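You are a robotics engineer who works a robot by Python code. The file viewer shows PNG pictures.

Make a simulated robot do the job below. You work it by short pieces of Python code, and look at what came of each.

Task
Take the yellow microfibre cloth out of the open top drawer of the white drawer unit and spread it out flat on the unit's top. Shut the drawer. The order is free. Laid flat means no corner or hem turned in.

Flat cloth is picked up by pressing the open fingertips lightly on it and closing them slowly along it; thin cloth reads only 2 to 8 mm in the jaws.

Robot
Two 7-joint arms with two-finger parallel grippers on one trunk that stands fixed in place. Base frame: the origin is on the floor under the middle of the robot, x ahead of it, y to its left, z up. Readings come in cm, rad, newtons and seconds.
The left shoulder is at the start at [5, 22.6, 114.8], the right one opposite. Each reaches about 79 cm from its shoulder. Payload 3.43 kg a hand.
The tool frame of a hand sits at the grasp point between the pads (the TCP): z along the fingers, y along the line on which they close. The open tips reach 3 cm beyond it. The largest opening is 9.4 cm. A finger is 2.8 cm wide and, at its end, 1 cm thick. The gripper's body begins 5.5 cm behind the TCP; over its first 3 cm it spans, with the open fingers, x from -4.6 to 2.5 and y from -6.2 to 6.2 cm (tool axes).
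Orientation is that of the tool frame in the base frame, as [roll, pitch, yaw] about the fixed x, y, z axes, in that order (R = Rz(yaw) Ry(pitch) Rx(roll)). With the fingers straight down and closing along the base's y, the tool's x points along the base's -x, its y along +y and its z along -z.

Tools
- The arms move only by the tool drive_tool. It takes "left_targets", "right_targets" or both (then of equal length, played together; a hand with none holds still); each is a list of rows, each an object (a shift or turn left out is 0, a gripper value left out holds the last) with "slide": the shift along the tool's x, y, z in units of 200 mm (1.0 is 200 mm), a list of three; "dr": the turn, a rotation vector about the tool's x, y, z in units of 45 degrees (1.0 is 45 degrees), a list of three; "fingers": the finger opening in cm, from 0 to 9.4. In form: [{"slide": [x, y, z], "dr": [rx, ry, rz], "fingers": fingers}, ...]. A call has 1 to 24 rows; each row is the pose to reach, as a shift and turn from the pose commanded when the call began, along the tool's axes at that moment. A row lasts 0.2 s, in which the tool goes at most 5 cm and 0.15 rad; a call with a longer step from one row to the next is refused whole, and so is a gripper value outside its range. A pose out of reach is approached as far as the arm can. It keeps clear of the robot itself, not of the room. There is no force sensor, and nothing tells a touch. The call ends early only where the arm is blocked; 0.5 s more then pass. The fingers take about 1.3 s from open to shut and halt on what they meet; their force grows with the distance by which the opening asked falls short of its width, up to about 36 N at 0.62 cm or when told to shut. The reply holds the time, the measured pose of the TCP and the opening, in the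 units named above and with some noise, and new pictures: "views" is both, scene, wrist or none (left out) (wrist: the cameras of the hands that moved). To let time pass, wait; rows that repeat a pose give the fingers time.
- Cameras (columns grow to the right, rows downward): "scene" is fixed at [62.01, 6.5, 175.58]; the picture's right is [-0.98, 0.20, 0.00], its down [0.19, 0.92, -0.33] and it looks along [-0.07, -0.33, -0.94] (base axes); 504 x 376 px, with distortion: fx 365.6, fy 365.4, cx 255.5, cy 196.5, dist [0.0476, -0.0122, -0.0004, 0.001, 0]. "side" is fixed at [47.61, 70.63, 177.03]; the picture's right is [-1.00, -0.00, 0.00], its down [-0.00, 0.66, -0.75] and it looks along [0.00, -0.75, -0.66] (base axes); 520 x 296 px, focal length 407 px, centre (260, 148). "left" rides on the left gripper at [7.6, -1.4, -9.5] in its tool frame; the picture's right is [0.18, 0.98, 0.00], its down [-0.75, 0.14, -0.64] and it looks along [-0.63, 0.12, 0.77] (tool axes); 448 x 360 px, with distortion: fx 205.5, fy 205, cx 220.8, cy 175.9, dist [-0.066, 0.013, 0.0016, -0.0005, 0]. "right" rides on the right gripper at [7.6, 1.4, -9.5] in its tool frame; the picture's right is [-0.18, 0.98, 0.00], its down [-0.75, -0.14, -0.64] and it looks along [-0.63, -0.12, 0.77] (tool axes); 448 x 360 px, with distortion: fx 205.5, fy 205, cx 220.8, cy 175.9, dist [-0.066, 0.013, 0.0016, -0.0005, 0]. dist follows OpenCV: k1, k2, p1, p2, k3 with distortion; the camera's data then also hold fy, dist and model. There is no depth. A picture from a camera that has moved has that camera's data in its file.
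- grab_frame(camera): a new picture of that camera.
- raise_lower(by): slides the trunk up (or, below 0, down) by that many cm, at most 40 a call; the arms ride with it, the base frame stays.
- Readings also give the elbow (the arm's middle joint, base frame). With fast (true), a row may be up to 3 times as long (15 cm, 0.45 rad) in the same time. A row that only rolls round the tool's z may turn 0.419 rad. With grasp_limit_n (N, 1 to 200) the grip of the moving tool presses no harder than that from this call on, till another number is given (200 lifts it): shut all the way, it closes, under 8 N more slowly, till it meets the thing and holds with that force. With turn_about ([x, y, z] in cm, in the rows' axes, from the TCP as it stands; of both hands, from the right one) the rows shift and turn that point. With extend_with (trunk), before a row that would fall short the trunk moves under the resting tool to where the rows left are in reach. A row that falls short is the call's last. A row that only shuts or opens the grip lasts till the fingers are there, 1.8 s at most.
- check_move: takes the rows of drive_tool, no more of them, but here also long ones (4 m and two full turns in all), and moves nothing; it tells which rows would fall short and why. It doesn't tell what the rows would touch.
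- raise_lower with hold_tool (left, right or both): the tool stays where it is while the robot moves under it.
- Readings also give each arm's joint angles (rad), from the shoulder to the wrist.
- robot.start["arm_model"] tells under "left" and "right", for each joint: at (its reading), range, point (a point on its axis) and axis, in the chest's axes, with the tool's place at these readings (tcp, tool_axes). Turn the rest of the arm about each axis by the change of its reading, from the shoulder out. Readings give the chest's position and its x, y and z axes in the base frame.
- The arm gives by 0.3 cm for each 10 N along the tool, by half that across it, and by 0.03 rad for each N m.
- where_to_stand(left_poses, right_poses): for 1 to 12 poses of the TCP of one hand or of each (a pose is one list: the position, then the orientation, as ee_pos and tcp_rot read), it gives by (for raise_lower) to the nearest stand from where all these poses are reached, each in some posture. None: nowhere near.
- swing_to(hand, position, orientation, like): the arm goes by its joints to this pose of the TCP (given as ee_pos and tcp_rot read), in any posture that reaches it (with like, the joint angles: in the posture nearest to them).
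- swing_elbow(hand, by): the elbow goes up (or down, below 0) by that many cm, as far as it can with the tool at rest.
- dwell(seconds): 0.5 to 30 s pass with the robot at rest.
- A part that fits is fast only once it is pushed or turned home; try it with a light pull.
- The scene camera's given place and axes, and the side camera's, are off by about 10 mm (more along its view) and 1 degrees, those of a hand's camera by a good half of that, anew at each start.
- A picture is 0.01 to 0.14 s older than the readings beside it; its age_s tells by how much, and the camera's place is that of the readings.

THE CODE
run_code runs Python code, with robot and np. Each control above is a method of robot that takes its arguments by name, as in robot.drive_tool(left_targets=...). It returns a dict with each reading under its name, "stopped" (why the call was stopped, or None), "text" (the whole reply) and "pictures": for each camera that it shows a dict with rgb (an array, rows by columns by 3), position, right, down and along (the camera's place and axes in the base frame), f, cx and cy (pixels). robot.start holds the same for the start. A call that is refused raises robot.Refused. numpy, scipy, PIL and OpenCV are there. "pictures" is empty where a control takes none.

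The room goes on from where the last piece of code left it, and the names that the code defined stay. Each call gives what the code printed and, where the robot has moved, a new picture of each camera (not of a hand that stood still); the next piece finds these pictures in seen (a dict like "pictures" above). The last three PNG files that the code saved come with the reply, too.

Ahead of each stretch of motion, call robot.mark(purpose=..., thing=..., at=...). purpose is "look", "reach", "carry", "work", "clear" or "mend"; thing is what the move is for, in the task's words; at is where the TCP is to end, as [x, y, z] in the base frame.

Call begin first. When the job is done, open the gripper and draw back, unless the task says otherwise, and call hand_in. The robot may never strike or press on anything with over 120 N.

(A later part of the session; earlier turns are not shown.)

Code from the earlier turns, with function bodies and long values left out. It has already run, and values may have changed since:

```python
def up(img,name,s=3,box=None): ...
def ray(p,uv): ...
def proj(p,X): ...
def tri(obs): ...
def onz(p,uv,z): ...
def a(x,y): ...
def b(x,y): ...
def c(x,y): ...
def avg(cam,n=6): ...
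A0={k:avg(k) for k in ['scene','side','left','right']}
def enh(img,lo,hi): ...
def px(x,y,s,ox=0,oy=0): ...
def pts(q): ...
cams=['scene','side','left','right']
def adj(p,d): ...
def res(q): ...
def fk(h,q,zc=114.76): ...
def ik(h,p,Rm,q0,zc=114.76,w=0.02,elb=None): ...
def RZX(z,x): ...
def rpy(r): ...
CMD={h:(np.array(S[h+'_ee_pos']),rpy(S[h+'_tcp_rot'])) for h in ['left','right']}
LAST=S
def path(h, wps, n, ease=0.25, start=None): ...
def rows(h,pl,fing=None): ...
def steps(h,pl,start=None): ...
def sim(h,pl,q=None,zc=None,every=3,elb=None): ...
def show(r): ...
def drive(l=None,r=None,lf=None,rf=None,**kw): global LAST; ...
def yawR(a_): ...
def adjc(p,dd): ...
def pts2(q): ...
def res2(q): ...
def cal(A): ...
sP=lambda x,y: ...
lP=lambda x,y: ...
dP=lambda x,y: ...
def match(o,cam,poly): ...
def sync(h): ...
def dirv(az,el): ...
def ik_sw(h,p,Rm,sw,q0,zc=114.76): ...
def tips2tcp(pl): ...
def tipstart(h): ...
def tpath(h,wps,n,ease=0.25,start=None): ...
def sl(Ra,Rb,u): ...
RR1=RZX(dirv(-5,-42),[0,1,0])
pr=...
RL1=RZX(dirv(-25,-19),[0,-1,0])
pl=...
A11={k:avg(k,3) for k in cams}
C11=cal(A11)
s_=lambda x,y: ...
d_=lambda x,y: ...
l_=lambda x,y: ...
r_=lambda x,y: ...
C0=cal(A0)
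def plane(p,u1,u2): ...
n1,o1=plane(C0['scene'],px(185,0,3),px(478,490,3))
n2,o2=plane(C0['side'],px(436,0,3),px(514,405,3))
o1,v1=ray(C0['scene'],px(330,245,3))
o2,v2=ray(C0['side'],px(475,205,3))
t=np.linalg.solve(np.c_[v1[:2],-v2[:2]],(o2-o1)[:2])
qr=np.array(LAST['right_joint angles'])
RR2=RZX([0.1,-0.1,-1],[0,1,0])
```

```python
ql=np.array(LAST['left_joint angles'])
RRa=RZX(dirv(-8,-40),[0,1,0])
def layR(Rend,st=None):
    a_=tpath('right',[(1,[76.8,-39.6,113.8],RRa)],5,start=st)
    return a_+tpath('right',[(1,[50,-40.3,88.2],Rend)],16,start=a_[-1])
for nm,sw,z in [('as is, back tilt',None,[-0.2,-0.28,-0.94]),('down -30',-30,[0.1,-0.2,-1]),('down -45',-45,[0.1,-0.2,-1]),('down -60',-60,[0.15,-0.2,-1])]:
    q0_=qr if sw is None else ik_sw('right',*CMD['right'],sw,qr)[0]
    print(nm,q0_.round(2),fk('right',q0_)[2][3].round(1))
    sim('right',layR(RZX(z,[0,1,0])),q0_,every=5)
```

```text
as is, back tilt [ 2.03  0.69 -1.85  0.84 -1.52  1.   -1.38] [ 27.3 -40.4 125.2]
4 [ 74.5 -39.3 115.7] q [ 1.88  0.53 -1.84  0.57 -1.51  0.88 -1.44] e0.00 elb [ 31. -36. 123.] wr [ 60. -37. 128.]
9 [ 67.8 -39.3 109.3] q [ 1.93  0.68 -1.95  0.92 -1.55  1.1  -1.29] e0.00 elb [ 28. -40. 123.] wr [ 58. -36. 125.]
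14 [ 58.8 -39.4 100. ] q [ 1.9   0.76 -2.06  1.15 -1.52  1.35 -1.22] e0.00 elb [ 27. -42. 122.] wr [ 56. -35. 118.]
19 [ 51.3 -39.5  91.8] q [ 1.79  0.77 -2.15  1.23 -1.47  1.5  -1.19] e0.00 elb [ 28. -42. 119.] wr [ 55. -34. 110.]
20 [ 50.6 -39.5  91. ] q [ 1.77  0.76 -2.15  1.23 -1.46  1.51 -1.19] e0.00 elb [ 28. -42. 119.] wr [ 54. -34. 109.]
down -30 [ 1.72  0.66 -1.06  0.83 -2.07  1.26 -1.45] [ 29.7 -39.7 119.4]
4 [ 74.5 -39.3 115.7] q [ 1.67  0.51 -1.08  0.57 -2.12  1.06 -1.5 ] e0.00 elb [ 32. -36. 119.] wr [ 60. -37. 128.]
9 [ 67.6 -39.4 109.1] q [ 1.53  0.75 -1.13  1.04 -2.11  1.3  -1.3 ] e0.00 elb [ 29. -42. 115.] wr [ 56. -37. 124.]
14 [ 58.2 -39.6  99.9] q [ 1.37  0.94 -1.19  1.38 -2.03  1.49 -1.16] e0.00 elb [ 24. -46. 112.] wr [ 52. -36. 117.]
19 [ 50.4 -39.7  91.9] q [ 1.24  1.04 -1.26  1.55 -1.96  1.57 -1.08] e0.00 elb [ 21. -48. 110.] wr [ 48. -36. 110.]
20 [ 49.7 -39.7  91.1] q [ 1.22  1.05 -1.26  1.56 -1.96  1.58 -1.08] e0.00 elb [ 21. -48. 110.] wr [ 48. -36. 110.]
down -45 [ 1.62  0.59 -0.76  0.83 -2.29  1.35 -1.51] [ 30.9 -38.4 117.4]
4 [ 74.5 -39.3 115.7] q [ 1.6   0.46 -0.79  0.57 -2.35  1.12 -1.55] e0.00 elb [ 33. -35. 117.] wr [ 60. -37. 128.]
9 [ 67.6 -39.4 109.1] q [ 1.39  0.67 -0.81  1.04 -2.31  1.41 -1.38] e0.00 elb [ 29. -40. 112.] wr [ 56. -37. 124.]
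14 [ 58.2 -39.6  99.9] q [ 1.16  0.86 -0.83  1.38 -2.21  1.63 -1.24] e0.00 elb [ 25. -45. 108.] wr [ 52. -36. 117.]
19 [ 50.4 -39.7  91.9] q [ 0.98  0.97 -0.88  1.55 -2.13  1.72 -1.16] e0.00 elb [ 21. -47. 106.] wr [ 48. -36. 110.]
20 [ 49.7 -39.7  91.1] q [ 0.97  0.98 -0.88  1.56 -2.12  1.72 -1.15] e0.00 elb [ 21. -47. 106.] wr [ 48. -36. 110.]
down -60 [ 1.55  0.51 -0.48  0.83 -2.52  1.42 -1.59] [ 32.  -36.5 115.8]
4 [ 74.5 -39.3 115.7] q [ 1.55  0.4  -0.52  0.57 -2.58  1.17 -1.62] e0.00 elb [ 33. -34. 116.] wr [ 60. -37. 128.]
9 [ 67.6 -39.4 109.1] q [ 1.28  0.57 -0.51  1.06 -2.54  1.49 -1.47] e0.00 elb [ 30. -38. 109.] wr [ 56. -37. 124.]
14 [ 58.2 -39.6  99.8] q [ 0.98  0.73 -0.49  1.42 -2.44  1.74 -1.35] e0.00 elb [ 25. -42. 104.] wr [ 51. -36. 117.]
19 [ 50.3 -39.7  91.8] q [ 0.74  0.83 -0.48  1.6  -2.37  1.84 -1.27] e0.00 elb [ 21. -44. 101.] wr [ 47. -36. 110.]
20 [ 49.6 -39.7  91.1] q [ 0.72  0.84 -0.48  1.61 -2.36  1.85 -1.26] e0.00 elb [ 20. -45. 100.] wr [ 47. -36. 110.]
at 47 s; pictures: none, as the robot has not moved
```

```python
RLa=RZX(dirv(-28,-10),[0,-1,0]);RLe=RZX(dirv(-2,-36),[0,-1,0]);RRe=RZX([-0.16,-0.27,-0.95],[0.12,1,0])
RRa=RZX(dirv(-8,-40),[0,1,0])
Lt=[(73.3,120.8),(75.1,119.3),(75.1,116.9),(73.5,114.8),(70.8,112.9),(68,110.8),(65.3,108.6),(62.8,106.3),(60.5,104),(58.6,102),(57.3,100.6),(56.7,100)]
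Rt=[(74.2,117.8),(76.4,116.3),(76.4,113.9),(74.8,111.8),(72.2,110),(69.6,108.1),(67.2,106.1),(65,104.1),(63,102),(61.3,100.2),(60.2,99),(59.6,98.4)]
uL=[None,None,None,0.04,0.13,0.23,0.33,0.43,0.52,0.6,0.65,0.68]
uR=[None,None,None,0.04,0.12,0.21,0.3,0.39,0.47,0.54,0.59,0.62]
pl=[];pr=[]
for i in range(12):
    Ra=sl(CMD['left'][1],RLa,min(1,(i+1)/2)) if uL[i] is None else sl(RLa,RLe,uL[i])
    Rb=sl(CMD['right'][1],RRa,min(1,(i+1)/2)) if uR[i] is None else sl(RRa,RRe,uR[i])
    pl.append((np.array([Lt[i][0],-16.8,Lt[i][1]]),Ra));pr.append((np.array([Rt[i][0],-40.3,Rt[i][1]]),Rb))
pl=tips2tcp(pl);pr=tips2tcp(pr)
print(steps('left',pl),steps('right',pr))
qL=sim('left',pl,every=1);qR=sim('right',pr,every=2)
print(robot.check_move(left_targets=rows('left',pl),right_targets=rows('right',pr))['text'])
sim('left',tpath('left',[(1,[46.4,-16.8,89],RLe)],6,start=pl[-1]),qL);sim('right',tpath('right',[(1,[50.4,-40.6,88.4],RRe)],6,start=pr[-1]),qR)
```

```text
(np.float64(3.44), 0.09) (np.float64(2.95), 0.093)
0 [ 70.7 -15.5 121.6] q [ 1.8  -0.27 -1.57  0.54 -2.13  0.54 -0.71] e0.00 elb [ 33.  13. 121.] wr [ 54.  -7. 126.]
1 [ 72.5 -15.4 119.8] q [ 1.73 -0.31 -1.59  0.42 -2.15  0.38 -0.76] e0.00 elb [ 33.  11. 120.] wr [ 56.  -7. 123.]
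2 [ 72.5 -15.4 117.4] q [ 1.69 -0.28 -1.61  0.48 -2.29  0.37 -0.62] e0.00 elb [ 33.  12. 118.] wr [ 56.  -7. 121.]
3 [ 70.9 -15.5 115.4] q [ 1.66 -0.2  -1.6   0.69 -2.53  0.48 -0.39] e0.00 elb [ 34.  15. 118.] wr [ 54.  -7. 119.]
4 [ 68.2 -15.6 113.6] q [ 1.65 -0.13 -1.6   0.9  -2.64  0.65 -0.26] e0.00 elb [ 35.  17. 117.] wr [ 51.  -8. 118.]
5 [ 65.3 -15.7 111.6] q [ 1.64 -0.1  -1.61  1.06 -2.68  0.81 -0.18] e0.00 elb [ 35.  17. 117.] wr [ 48.  -9. 117.]
6 [ 62.6 -15.8 109.6] q [ 1.62 -0.09 -1.62  1.18 -2.69  0.94 -0.11] e0.00 elb [ 35.  18. 116.] wr [ 46. -10. 116.]
7 [ 60.1 -16.  107.4] q [ 1.6  -0.1  -1.63  1.26 -2.69  1.06 -0.06] e0.00 elb [ 35.  18. 116.] wr [ 43. -11. 114.]
8 [ 57.9 -16.1 105.2] q [ 1.58 -0.11 -1.65  1.32 -2.7   1.17 -0.01] e0.00 elb [ 35.  17. 115.] wr [ 41. -11. 113.]
9 [ 56.  -16.2 103.3] q [ 1.55 -0.13 -1.67  1.36 -2.69  1.25  0.03] e0.00 elb [ 35.  17. 114.] wr [ 39. -12. 112.]
10 [ 54.7 -16.2 102. ] q [ 1.54 -0.14 -1.68  1.38 -2.69  1.29  0.05] e0.00 elb [ 35.  16. 114.] wr [ 38. -13. 111.]
11 [ 54.1 -16.3 101.4] q [ 1.53 -0.15 -1.68  1.39 -2.69  1.32  0.06] e0.00 elb [ 35.  16. 114.] wr [ 38. -13. 110.]
1 [ 74.1 -40.  118.2] q [ 1.91  0.51 -1.82  0.5  -1.48  0.92 -1.51] e0.00 elb [ 31. -36. 124.] wr [ 60. -38. 130.]
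3 [ 72.6 -40.  113.8] q [ 1.9   0.63 -1.88  0.76 -1.56  0.88 -1.34] e0.00 elb [ 30. -39. 123.] wr [ 59. -38. 127.]
5 [ 67.8 -39.8 110.5] q [ 1.95  0.74 -1.95  1.   -1.6   1.03 -1.2 ] e0.00 elb [ 27. -42. 123.] wr [ 56. -37. 125.]
7 [ 63.7 -39.7 106.7] q [ 1.97  0.78 -2.01  1.13 -1.59  1.17 -1.15] e0.00 elb [ 26. -43. 123.] wr [ 55. -36. 123.]
9 [ 60.4 -39.7 103. ] q [ 1.95  0.8  -2.05  1.2  -1.57  1.27 -1.11] e0.00 elb [ 26. -43. 122.] wr [ 55. -36. 121.]
11 [ 58.9 -39.6 101.2] q [ 1.93  0.8  -2.06  1.21 -1.55  1.32 -1.1 ] e0.00 elb [ 26. -43. 122.] wr [ 55. -35. 119.]
every row is in reach
2 [ 49.  -16.5  96.1] q [ 1.44 -0.2  -1.74  1.45 -2.7   1.48  0.17] e0.00 elb [ 34.  14. 111.] wr [ 33. -15. 106.]
5 [ 44.  -16.7  90.8] q [ 1.33 -0.28 -1.8   1.46 -2.71  1.6   0.28] e0.00 elb [ 33.  12. 108.] wr [ 29. -16. 102.]
2 [ 54.9 -39.7  96.3] q [ 1.87  0.8  -2.11  1.25 -1.52  1.41 -1.07] e0.00 elb [ 27. -43. 121.] wr [ 54. -35. 115.]
5 [ 50.9 -39.8  91.2] q [ 1.79  0.79 -2.16  1.26 -1.47  1.47 -1.06] e0.00 elb [ 27. -43. 119.] wr [ 54. -35. 109.]
at 47 s; pictures: scene, side
```

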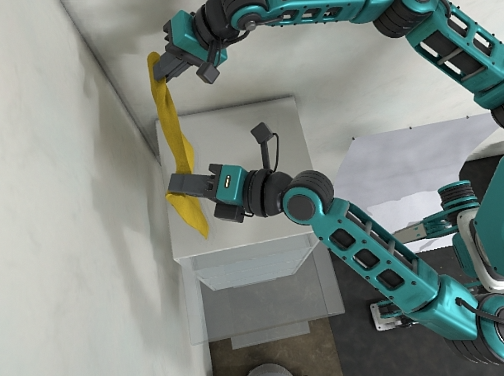

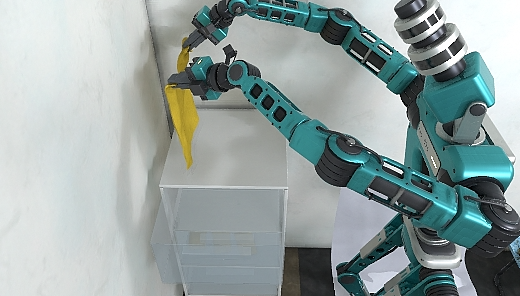

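```python
robot.mark(purpose='work',thing='yellow microfibre cloth, spread flat on the top',at=[50.9,-39.8,91.2])
r=drive(l=pl,r=pr,views='none')
A12={k:avg(k,2) for k in cams};C12=cal(A12)
up(np.hstack([A12['left']['rgb'],A12['right']['rgb']]),'a.png',2)
up(A12['side']['rgb'],'b.png',6,(140,40,340,210))
up(A12['scene']['rgb'],'c.png',5,(130,60,360,290))
```

```text
t 49.8 stopped None chest [-0.04, -0.04, 114.9]
left [54.1, -16.27, 101.47] err [0.   0.02 0.07] rot err [-0.002 -0.001 -0.002] w 0.52 elb [34.75, 15.84, 114.75] q [1.578, -0.15, -1.726, 1.391, -2.642, 1.297, 0.103]
right [58.68, -39.56, 101.4] err [-0.24  0.07  0.16] rot err [ 0.002 -0.003  0.004] w 0.46 elb [26.32, -42.93, 122.59] q [1.967, 0.794, -2.11, 1.223, -1.525, 1.3, -1.1]
at 50 s; pictures: scene, right, left, side, a.png, b.png, c.png
```

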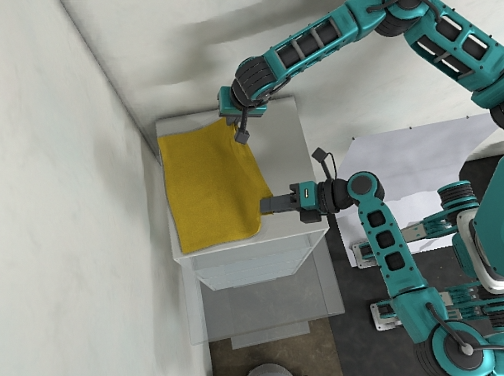

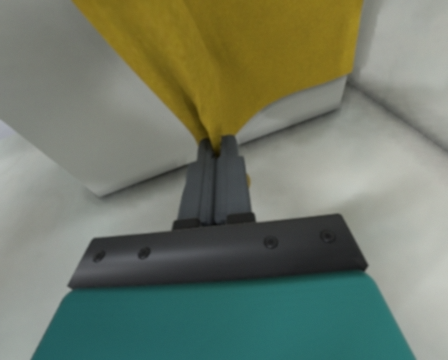

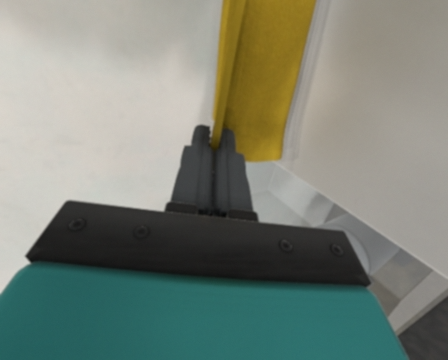

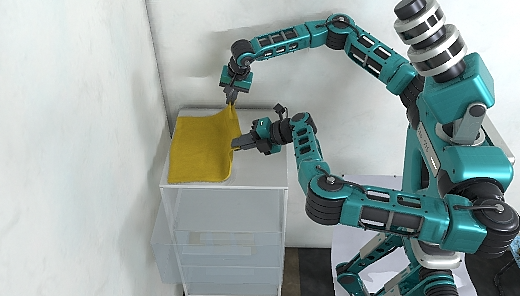

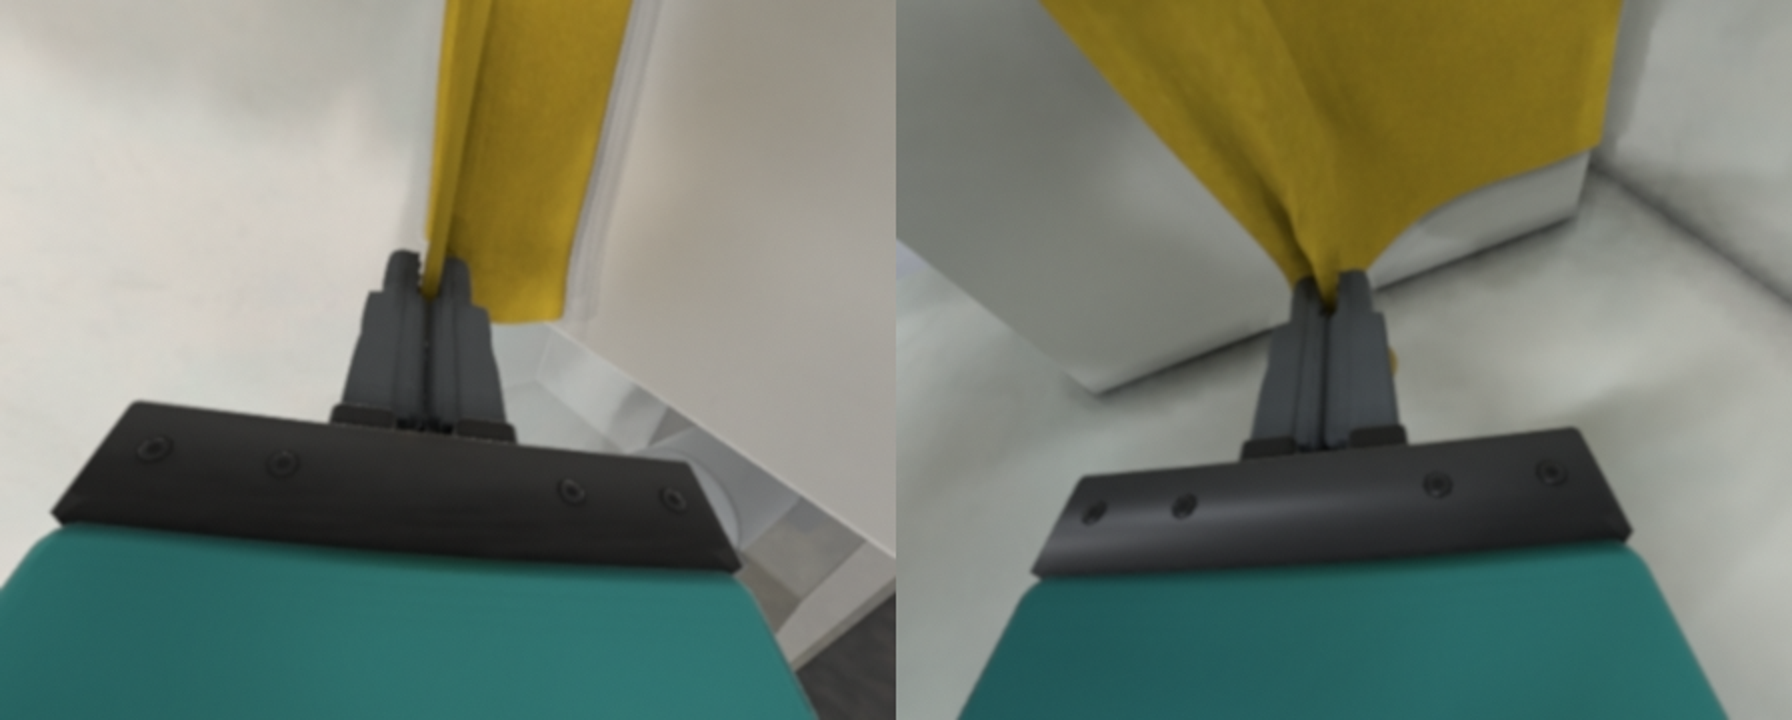

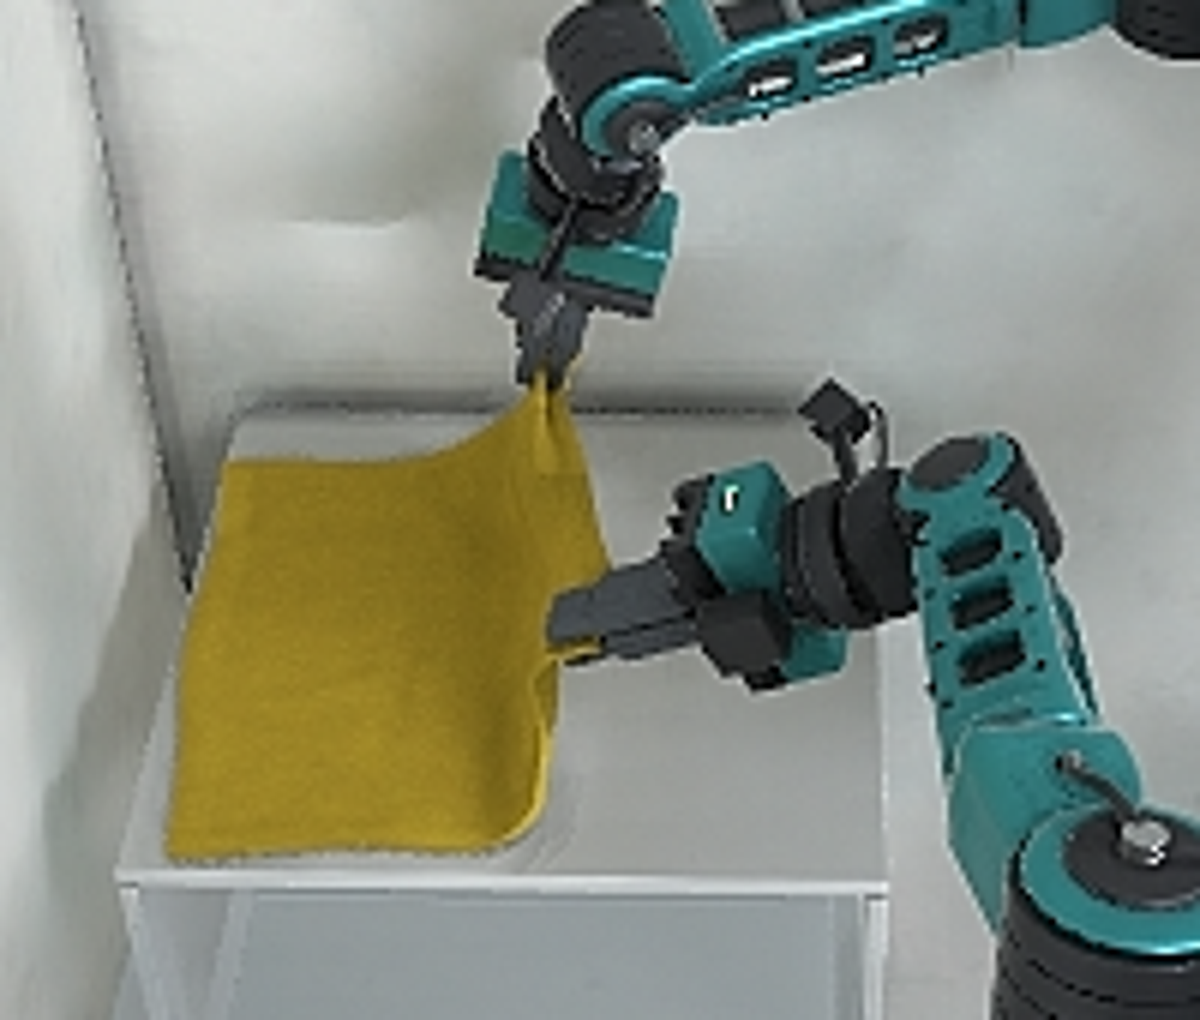

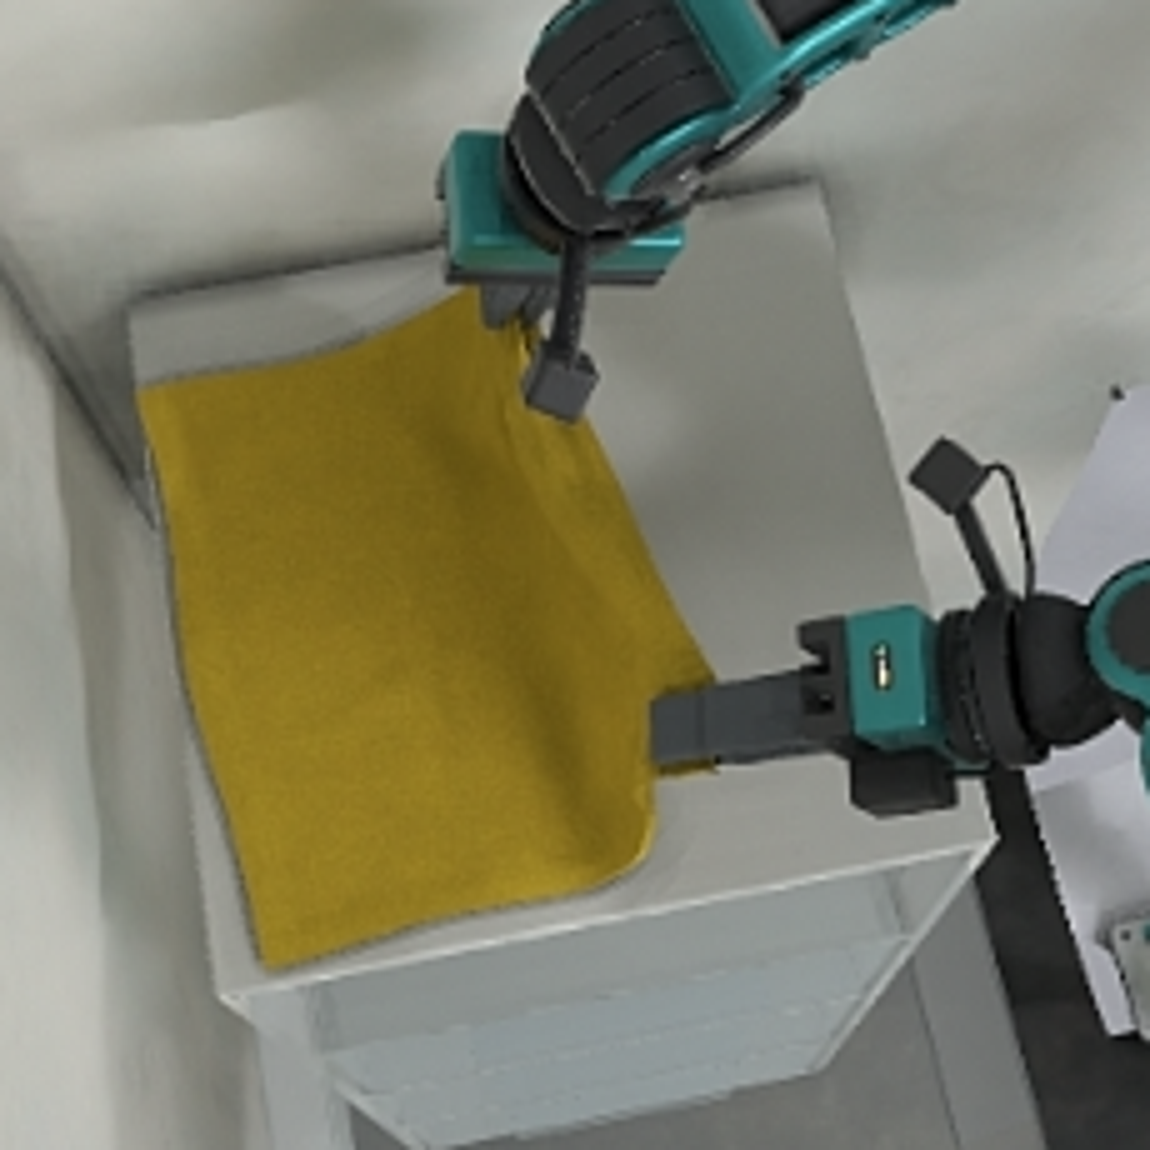

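```python
for uv in [(137,388),(268,972),(190,690),(560,895)]:print(onz(C12['scene'],px(*uv,5,130,60),88.1))
for uv in [(130,305),(820,180),(218,995),(998,835)]:print('top',onz(C12['scene'],px(*uv,5,130,60),87.7))
pl=tpath('left',[(0.5,[51,-17.1,95],sl(CMD['left'][1],RLe,0.6)),(1,[46.3,-17.4,90],RLe)],9,ease=0.3)
pr=tpath('right',[(0.5,[54.6,-40.8,94],sl(CMD['right'][1],RRe,0.6)),(1,[50.6,-41.2,89.6],RRe)],9,ease=0.3)
print(steps('left',pl),steps('right',pr));sim('right',pr)
t=robot.check_move(left_targets=rows('left',pl),right_targets=rows('right',pr))['text'];print(t)
if t.startswith('every row'):
    r=drive(l=pl,r=pr,views='none')
    A13={k:avg(k,3) for k in cams};C13=cal(A13)
    up(np.hstack([A13['left']['rgb'],A13['right']['rgb']]),'a.png',2)
    up(A13['side']['rgb'],'b.png',7,(150,60,330,200))
    up(A13['scene']['rgb'],'c.png',5,(130,60,360,290))
```

```text
[ 79.7 -45.   88.1]
[ 76.9 -12.4  88.1]
[ 78.9 -27.4  88.1]
[ 62.4 -13.4  88.1]
top [ 79.6 -50.4  87.7]
top [ 40.8 -50.8  87.7]
top [ 79.5 -11.8  87.7]
top [ 40.6 -12.2  87.7]
(np.float64(2.03), 0.034) (np.float64(1.69), 0.066)
2 [ 56.3 -39.9  98.7] q [ 1.93  0.79 -2.14  1.23 -1.49  1.38 -1.1 ] e0.00 elb [ 27. -43. 122.] wr [ 55. -35. 117.]
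5 [ 53.  -40.2  95. ] q [ 1.88  0.79 -2.18  1.24 -1.45  1.45 -1.09] e0.00 elb [ 27. -43. 121.] wr [ 54. -35. 113.]
8 [ 51.1 -40.4  92.4] q [ 1.84  0.78 -2.2   1.24 -1.44  1.48 -1.08] e0.00 elb [ 27. -43. 120.] wr [ 54. -35. 110.]
every row is in reach
t 52.4 stopped None chest [0.02, 0.05, 114.91]
left [43.83, -17.3, 91.57] err [-0.04  0.02 -0.19] rot err [-0.001 -0.002  0.002] w 0.52 elb [32.94, 11.54, 109.51] q [1.401, -0.307, -1.833, 1.45, -2.63, 1.587, 0.314]
right [50.96, -40.43, 92.43] err [-0.12 -0.04 -0.02] rot err [ 0.002 -0.004  0.002] w 0.46 elb [27.09, -43.04, 118.96] q [1.808, 0.803, -2.138, 1.253, -1.48, 1.504, -1.075]
at 52 s; pictures: scene, right, left, side, a.png, b.png, c.png
```

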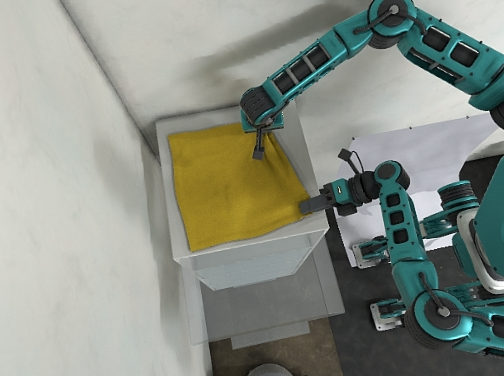

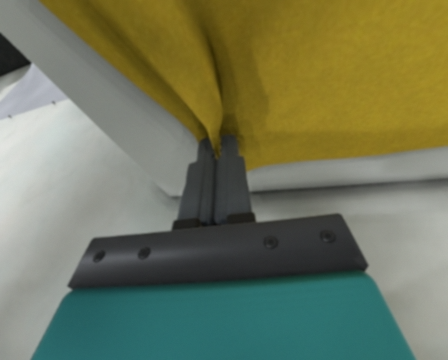

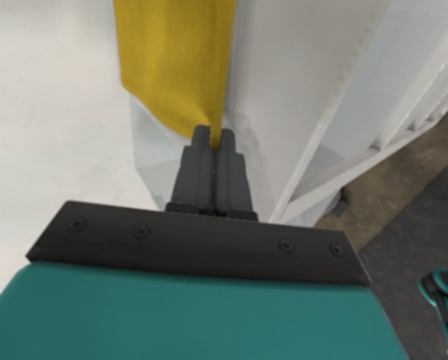

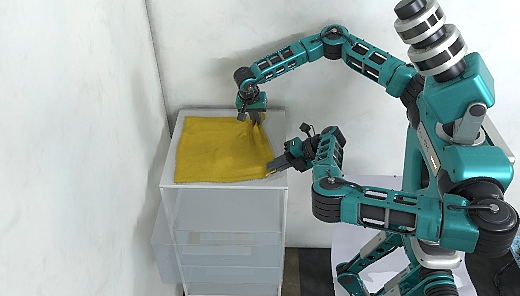

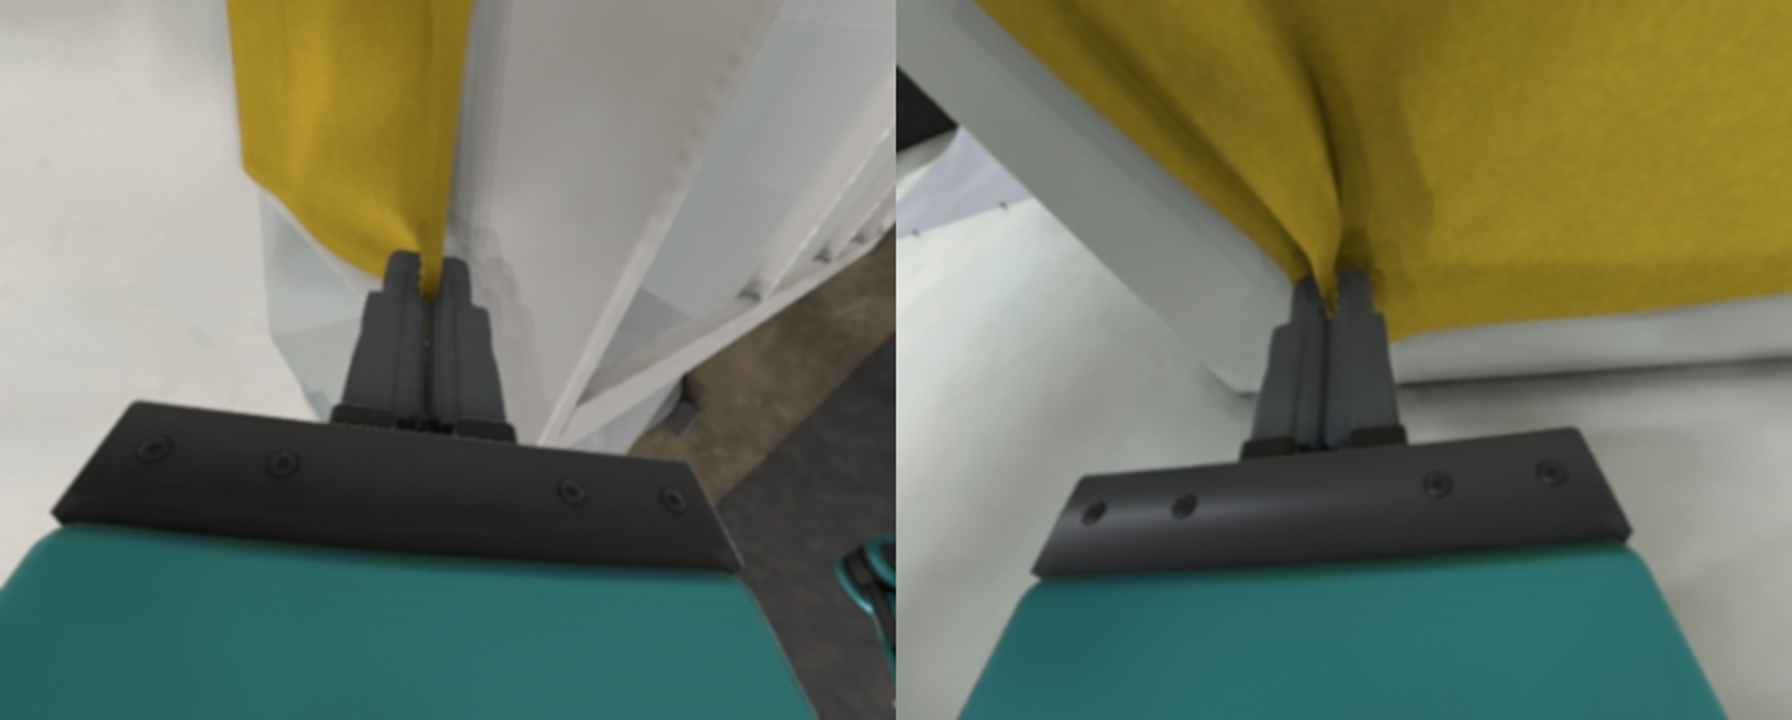

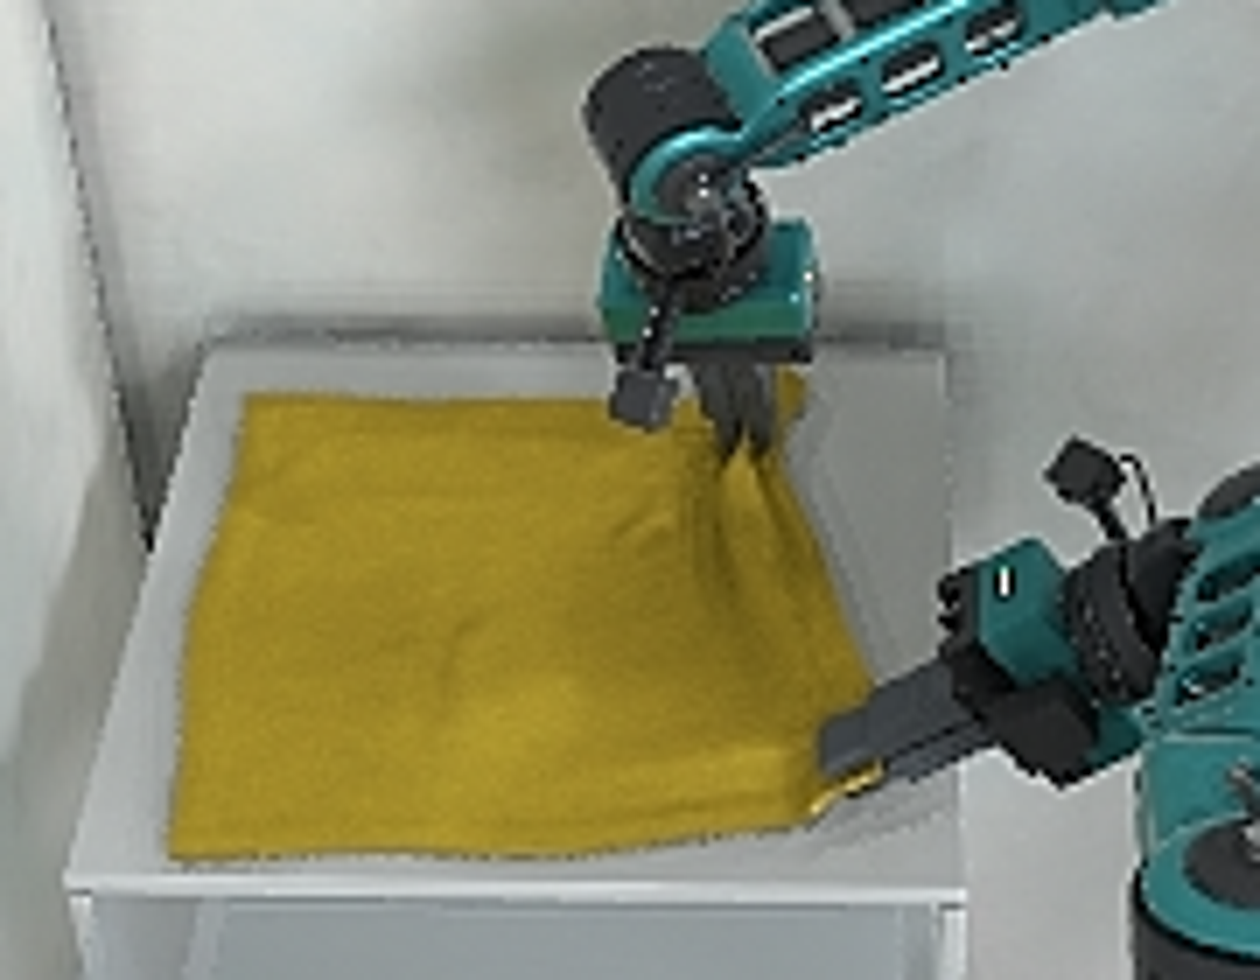

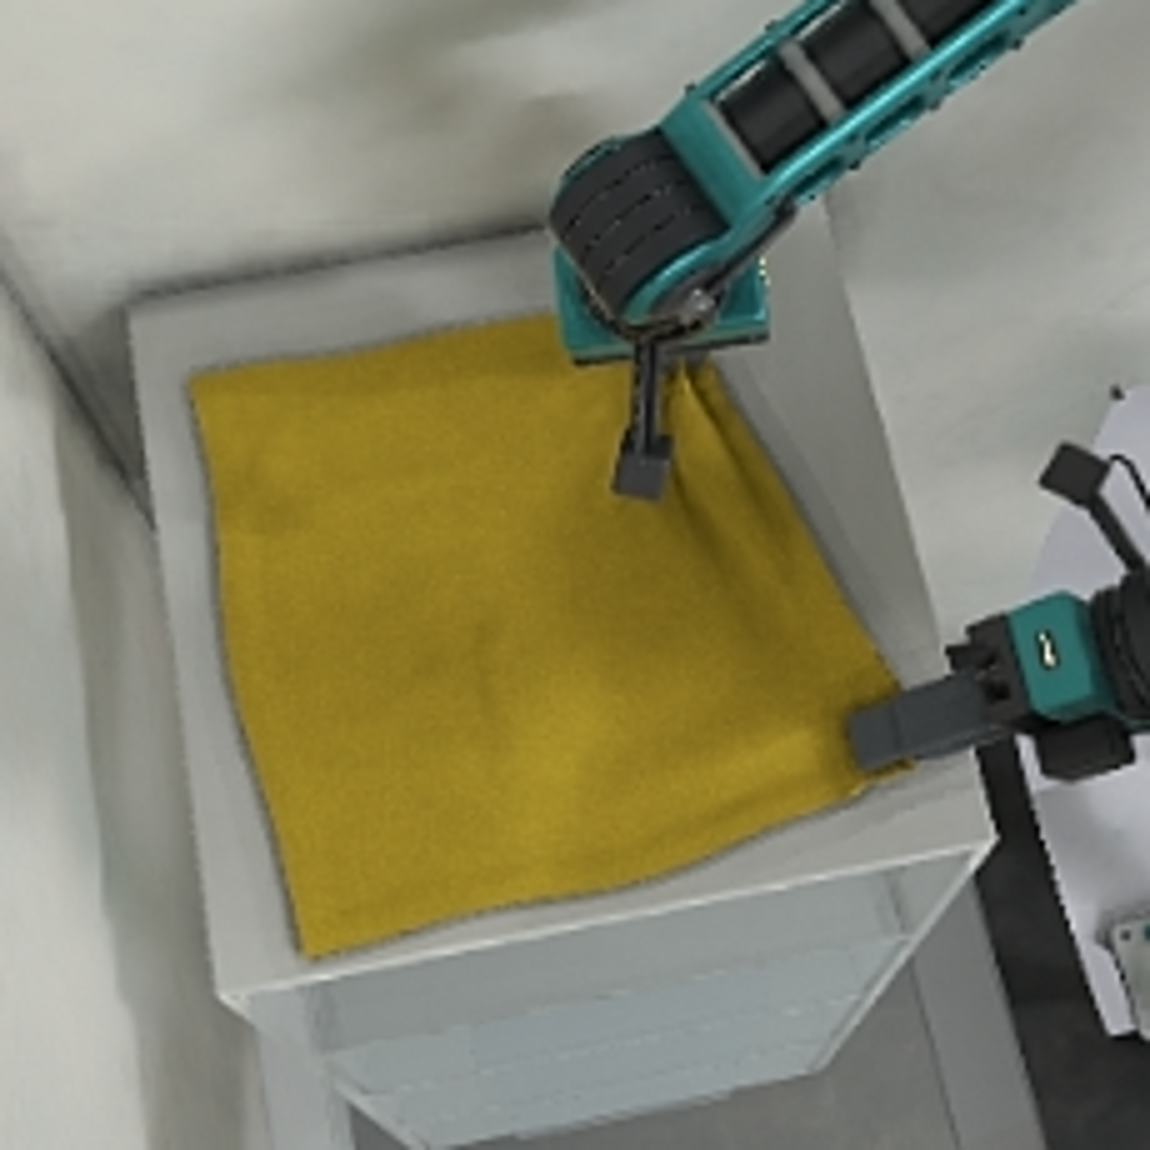

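```python
robot.mark(purpose='clear',thing='yellow microfibre cloth',at=[37,-16.5,94])
pL,pR=CMD['left'][0],CMD['right'][0]
dl=[(0,0,0),(0,0,0.05),(0,0,0.1),(-0.6,0,0.2),(-1.6,0,0.4),(-2.9,0.1,0.7),(-4.3,0.2,1.1),(-5.6,0.4,1.7),(-6.5,0.6,2.2)]
lf=[1.2,2.0,2.0,2.0,2.0,2.0,2.0,2.0,2.0]
rf=[1.0,1.6,2.2,2.8,3.4,4.0,4.6,5.2,5.2]
pl=[(pL+np.array(x),RLe) for x in dl]
pr=[(pR+np.array([-0.3*(f-0.5),0.03*(f-0.5),-0.3*min(1,(i+1)/2)]),RRe) for i,f in enumerate(rf)]
sim('left',pl);sim('right',pr)
t=robot.check_move(left_targets=rows('left',pl),right_targets=rows('right',pr))['text'];print(t)
if t.startswith('every row'):
    r=drive(l=pl,r=pr,lf=lf,rf=rf,views='none')
    A14={k:avg(k,3) for k in cams};C14=cal(A14)
    up(np.hstack([A14['left']['rgb'],A14['right']['rgb']]),'a.png',2)
    up(A14['side']['rgb'],'b.png',7,(150,60,330,200))
    up(A14['scene']['rgb'],'c.png',5,(130,60,360,290))
```

```text
2 [ 43.9 -17.3  91.9] q [ 1.41 -0.31 -1.83  1.45 -2.62  1.59  0.31] e0.00 elb [ 33.  12. 110.] wr [ 29. -17. 103.]
5 [ 41.  -17.2  92.5] q [ 1.41 -0.32 -1.82  1.54 -2.62  1.68  0.35] e0.00 elb [ 33.  11. 110.] wr [ 26. -17. 104.]
8 [ 37.4 -16.7  94. ] q [ 1.42 -0.33 -1.8   1.65 -2.6   1.8   0.4 ] e0.00 elb [ 33.  11. 110.] wr [ 22. -16. 105.]
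2 [ 50.6 -40.3  92.1] q [ 1.81  0.81 -2.14  1.27 -1.48  1.5  -1.07] e0.00 elb [ 27. -43. 119.] wr [ 54. -35. 110.]
5 [ 50.  -40.3  92.1] q [ 1.82  0.83 -2.15  1.31 -1.49  1.5  -1.05] e0.00 elb [ 26. -44. 119.] wr [ 53. -35. 110.]
8 [ 49.7 -40.2  92.1] q [ 1.82  0.84 -2.15  1.33 -1.49  1.5  -1.04] e0.00 elb [ 26. -44. 119.] wr [ 53. -35. 110.]
every row is in reach
t 54.6 stopped None chest [0.06, 0.01, 114.61]
left [37.52, -16.64, 93.82] err [ 0.15  0.08 -0.14] rot err [-0.003 -0.001 -0.001] w 2.03 elb [32.97, 10.52, 112.2] q [1.491, -0.344, -1.829, 1.66, -2.524, 1.763, 0.456]
right [49.71, -40.21, 92.12] err [ 0.04  0.04 -0.03] rot err [ 0.002 -0.003  0.002] w 5.19 elb [26.37, -43.93, 119.12] q [1.831, 0.846, -2.143, 1.337, -1.492, 1.511, -1.037]
at 55 s; pictures: scene, right, left, side, a.png, b.png, c.png
```

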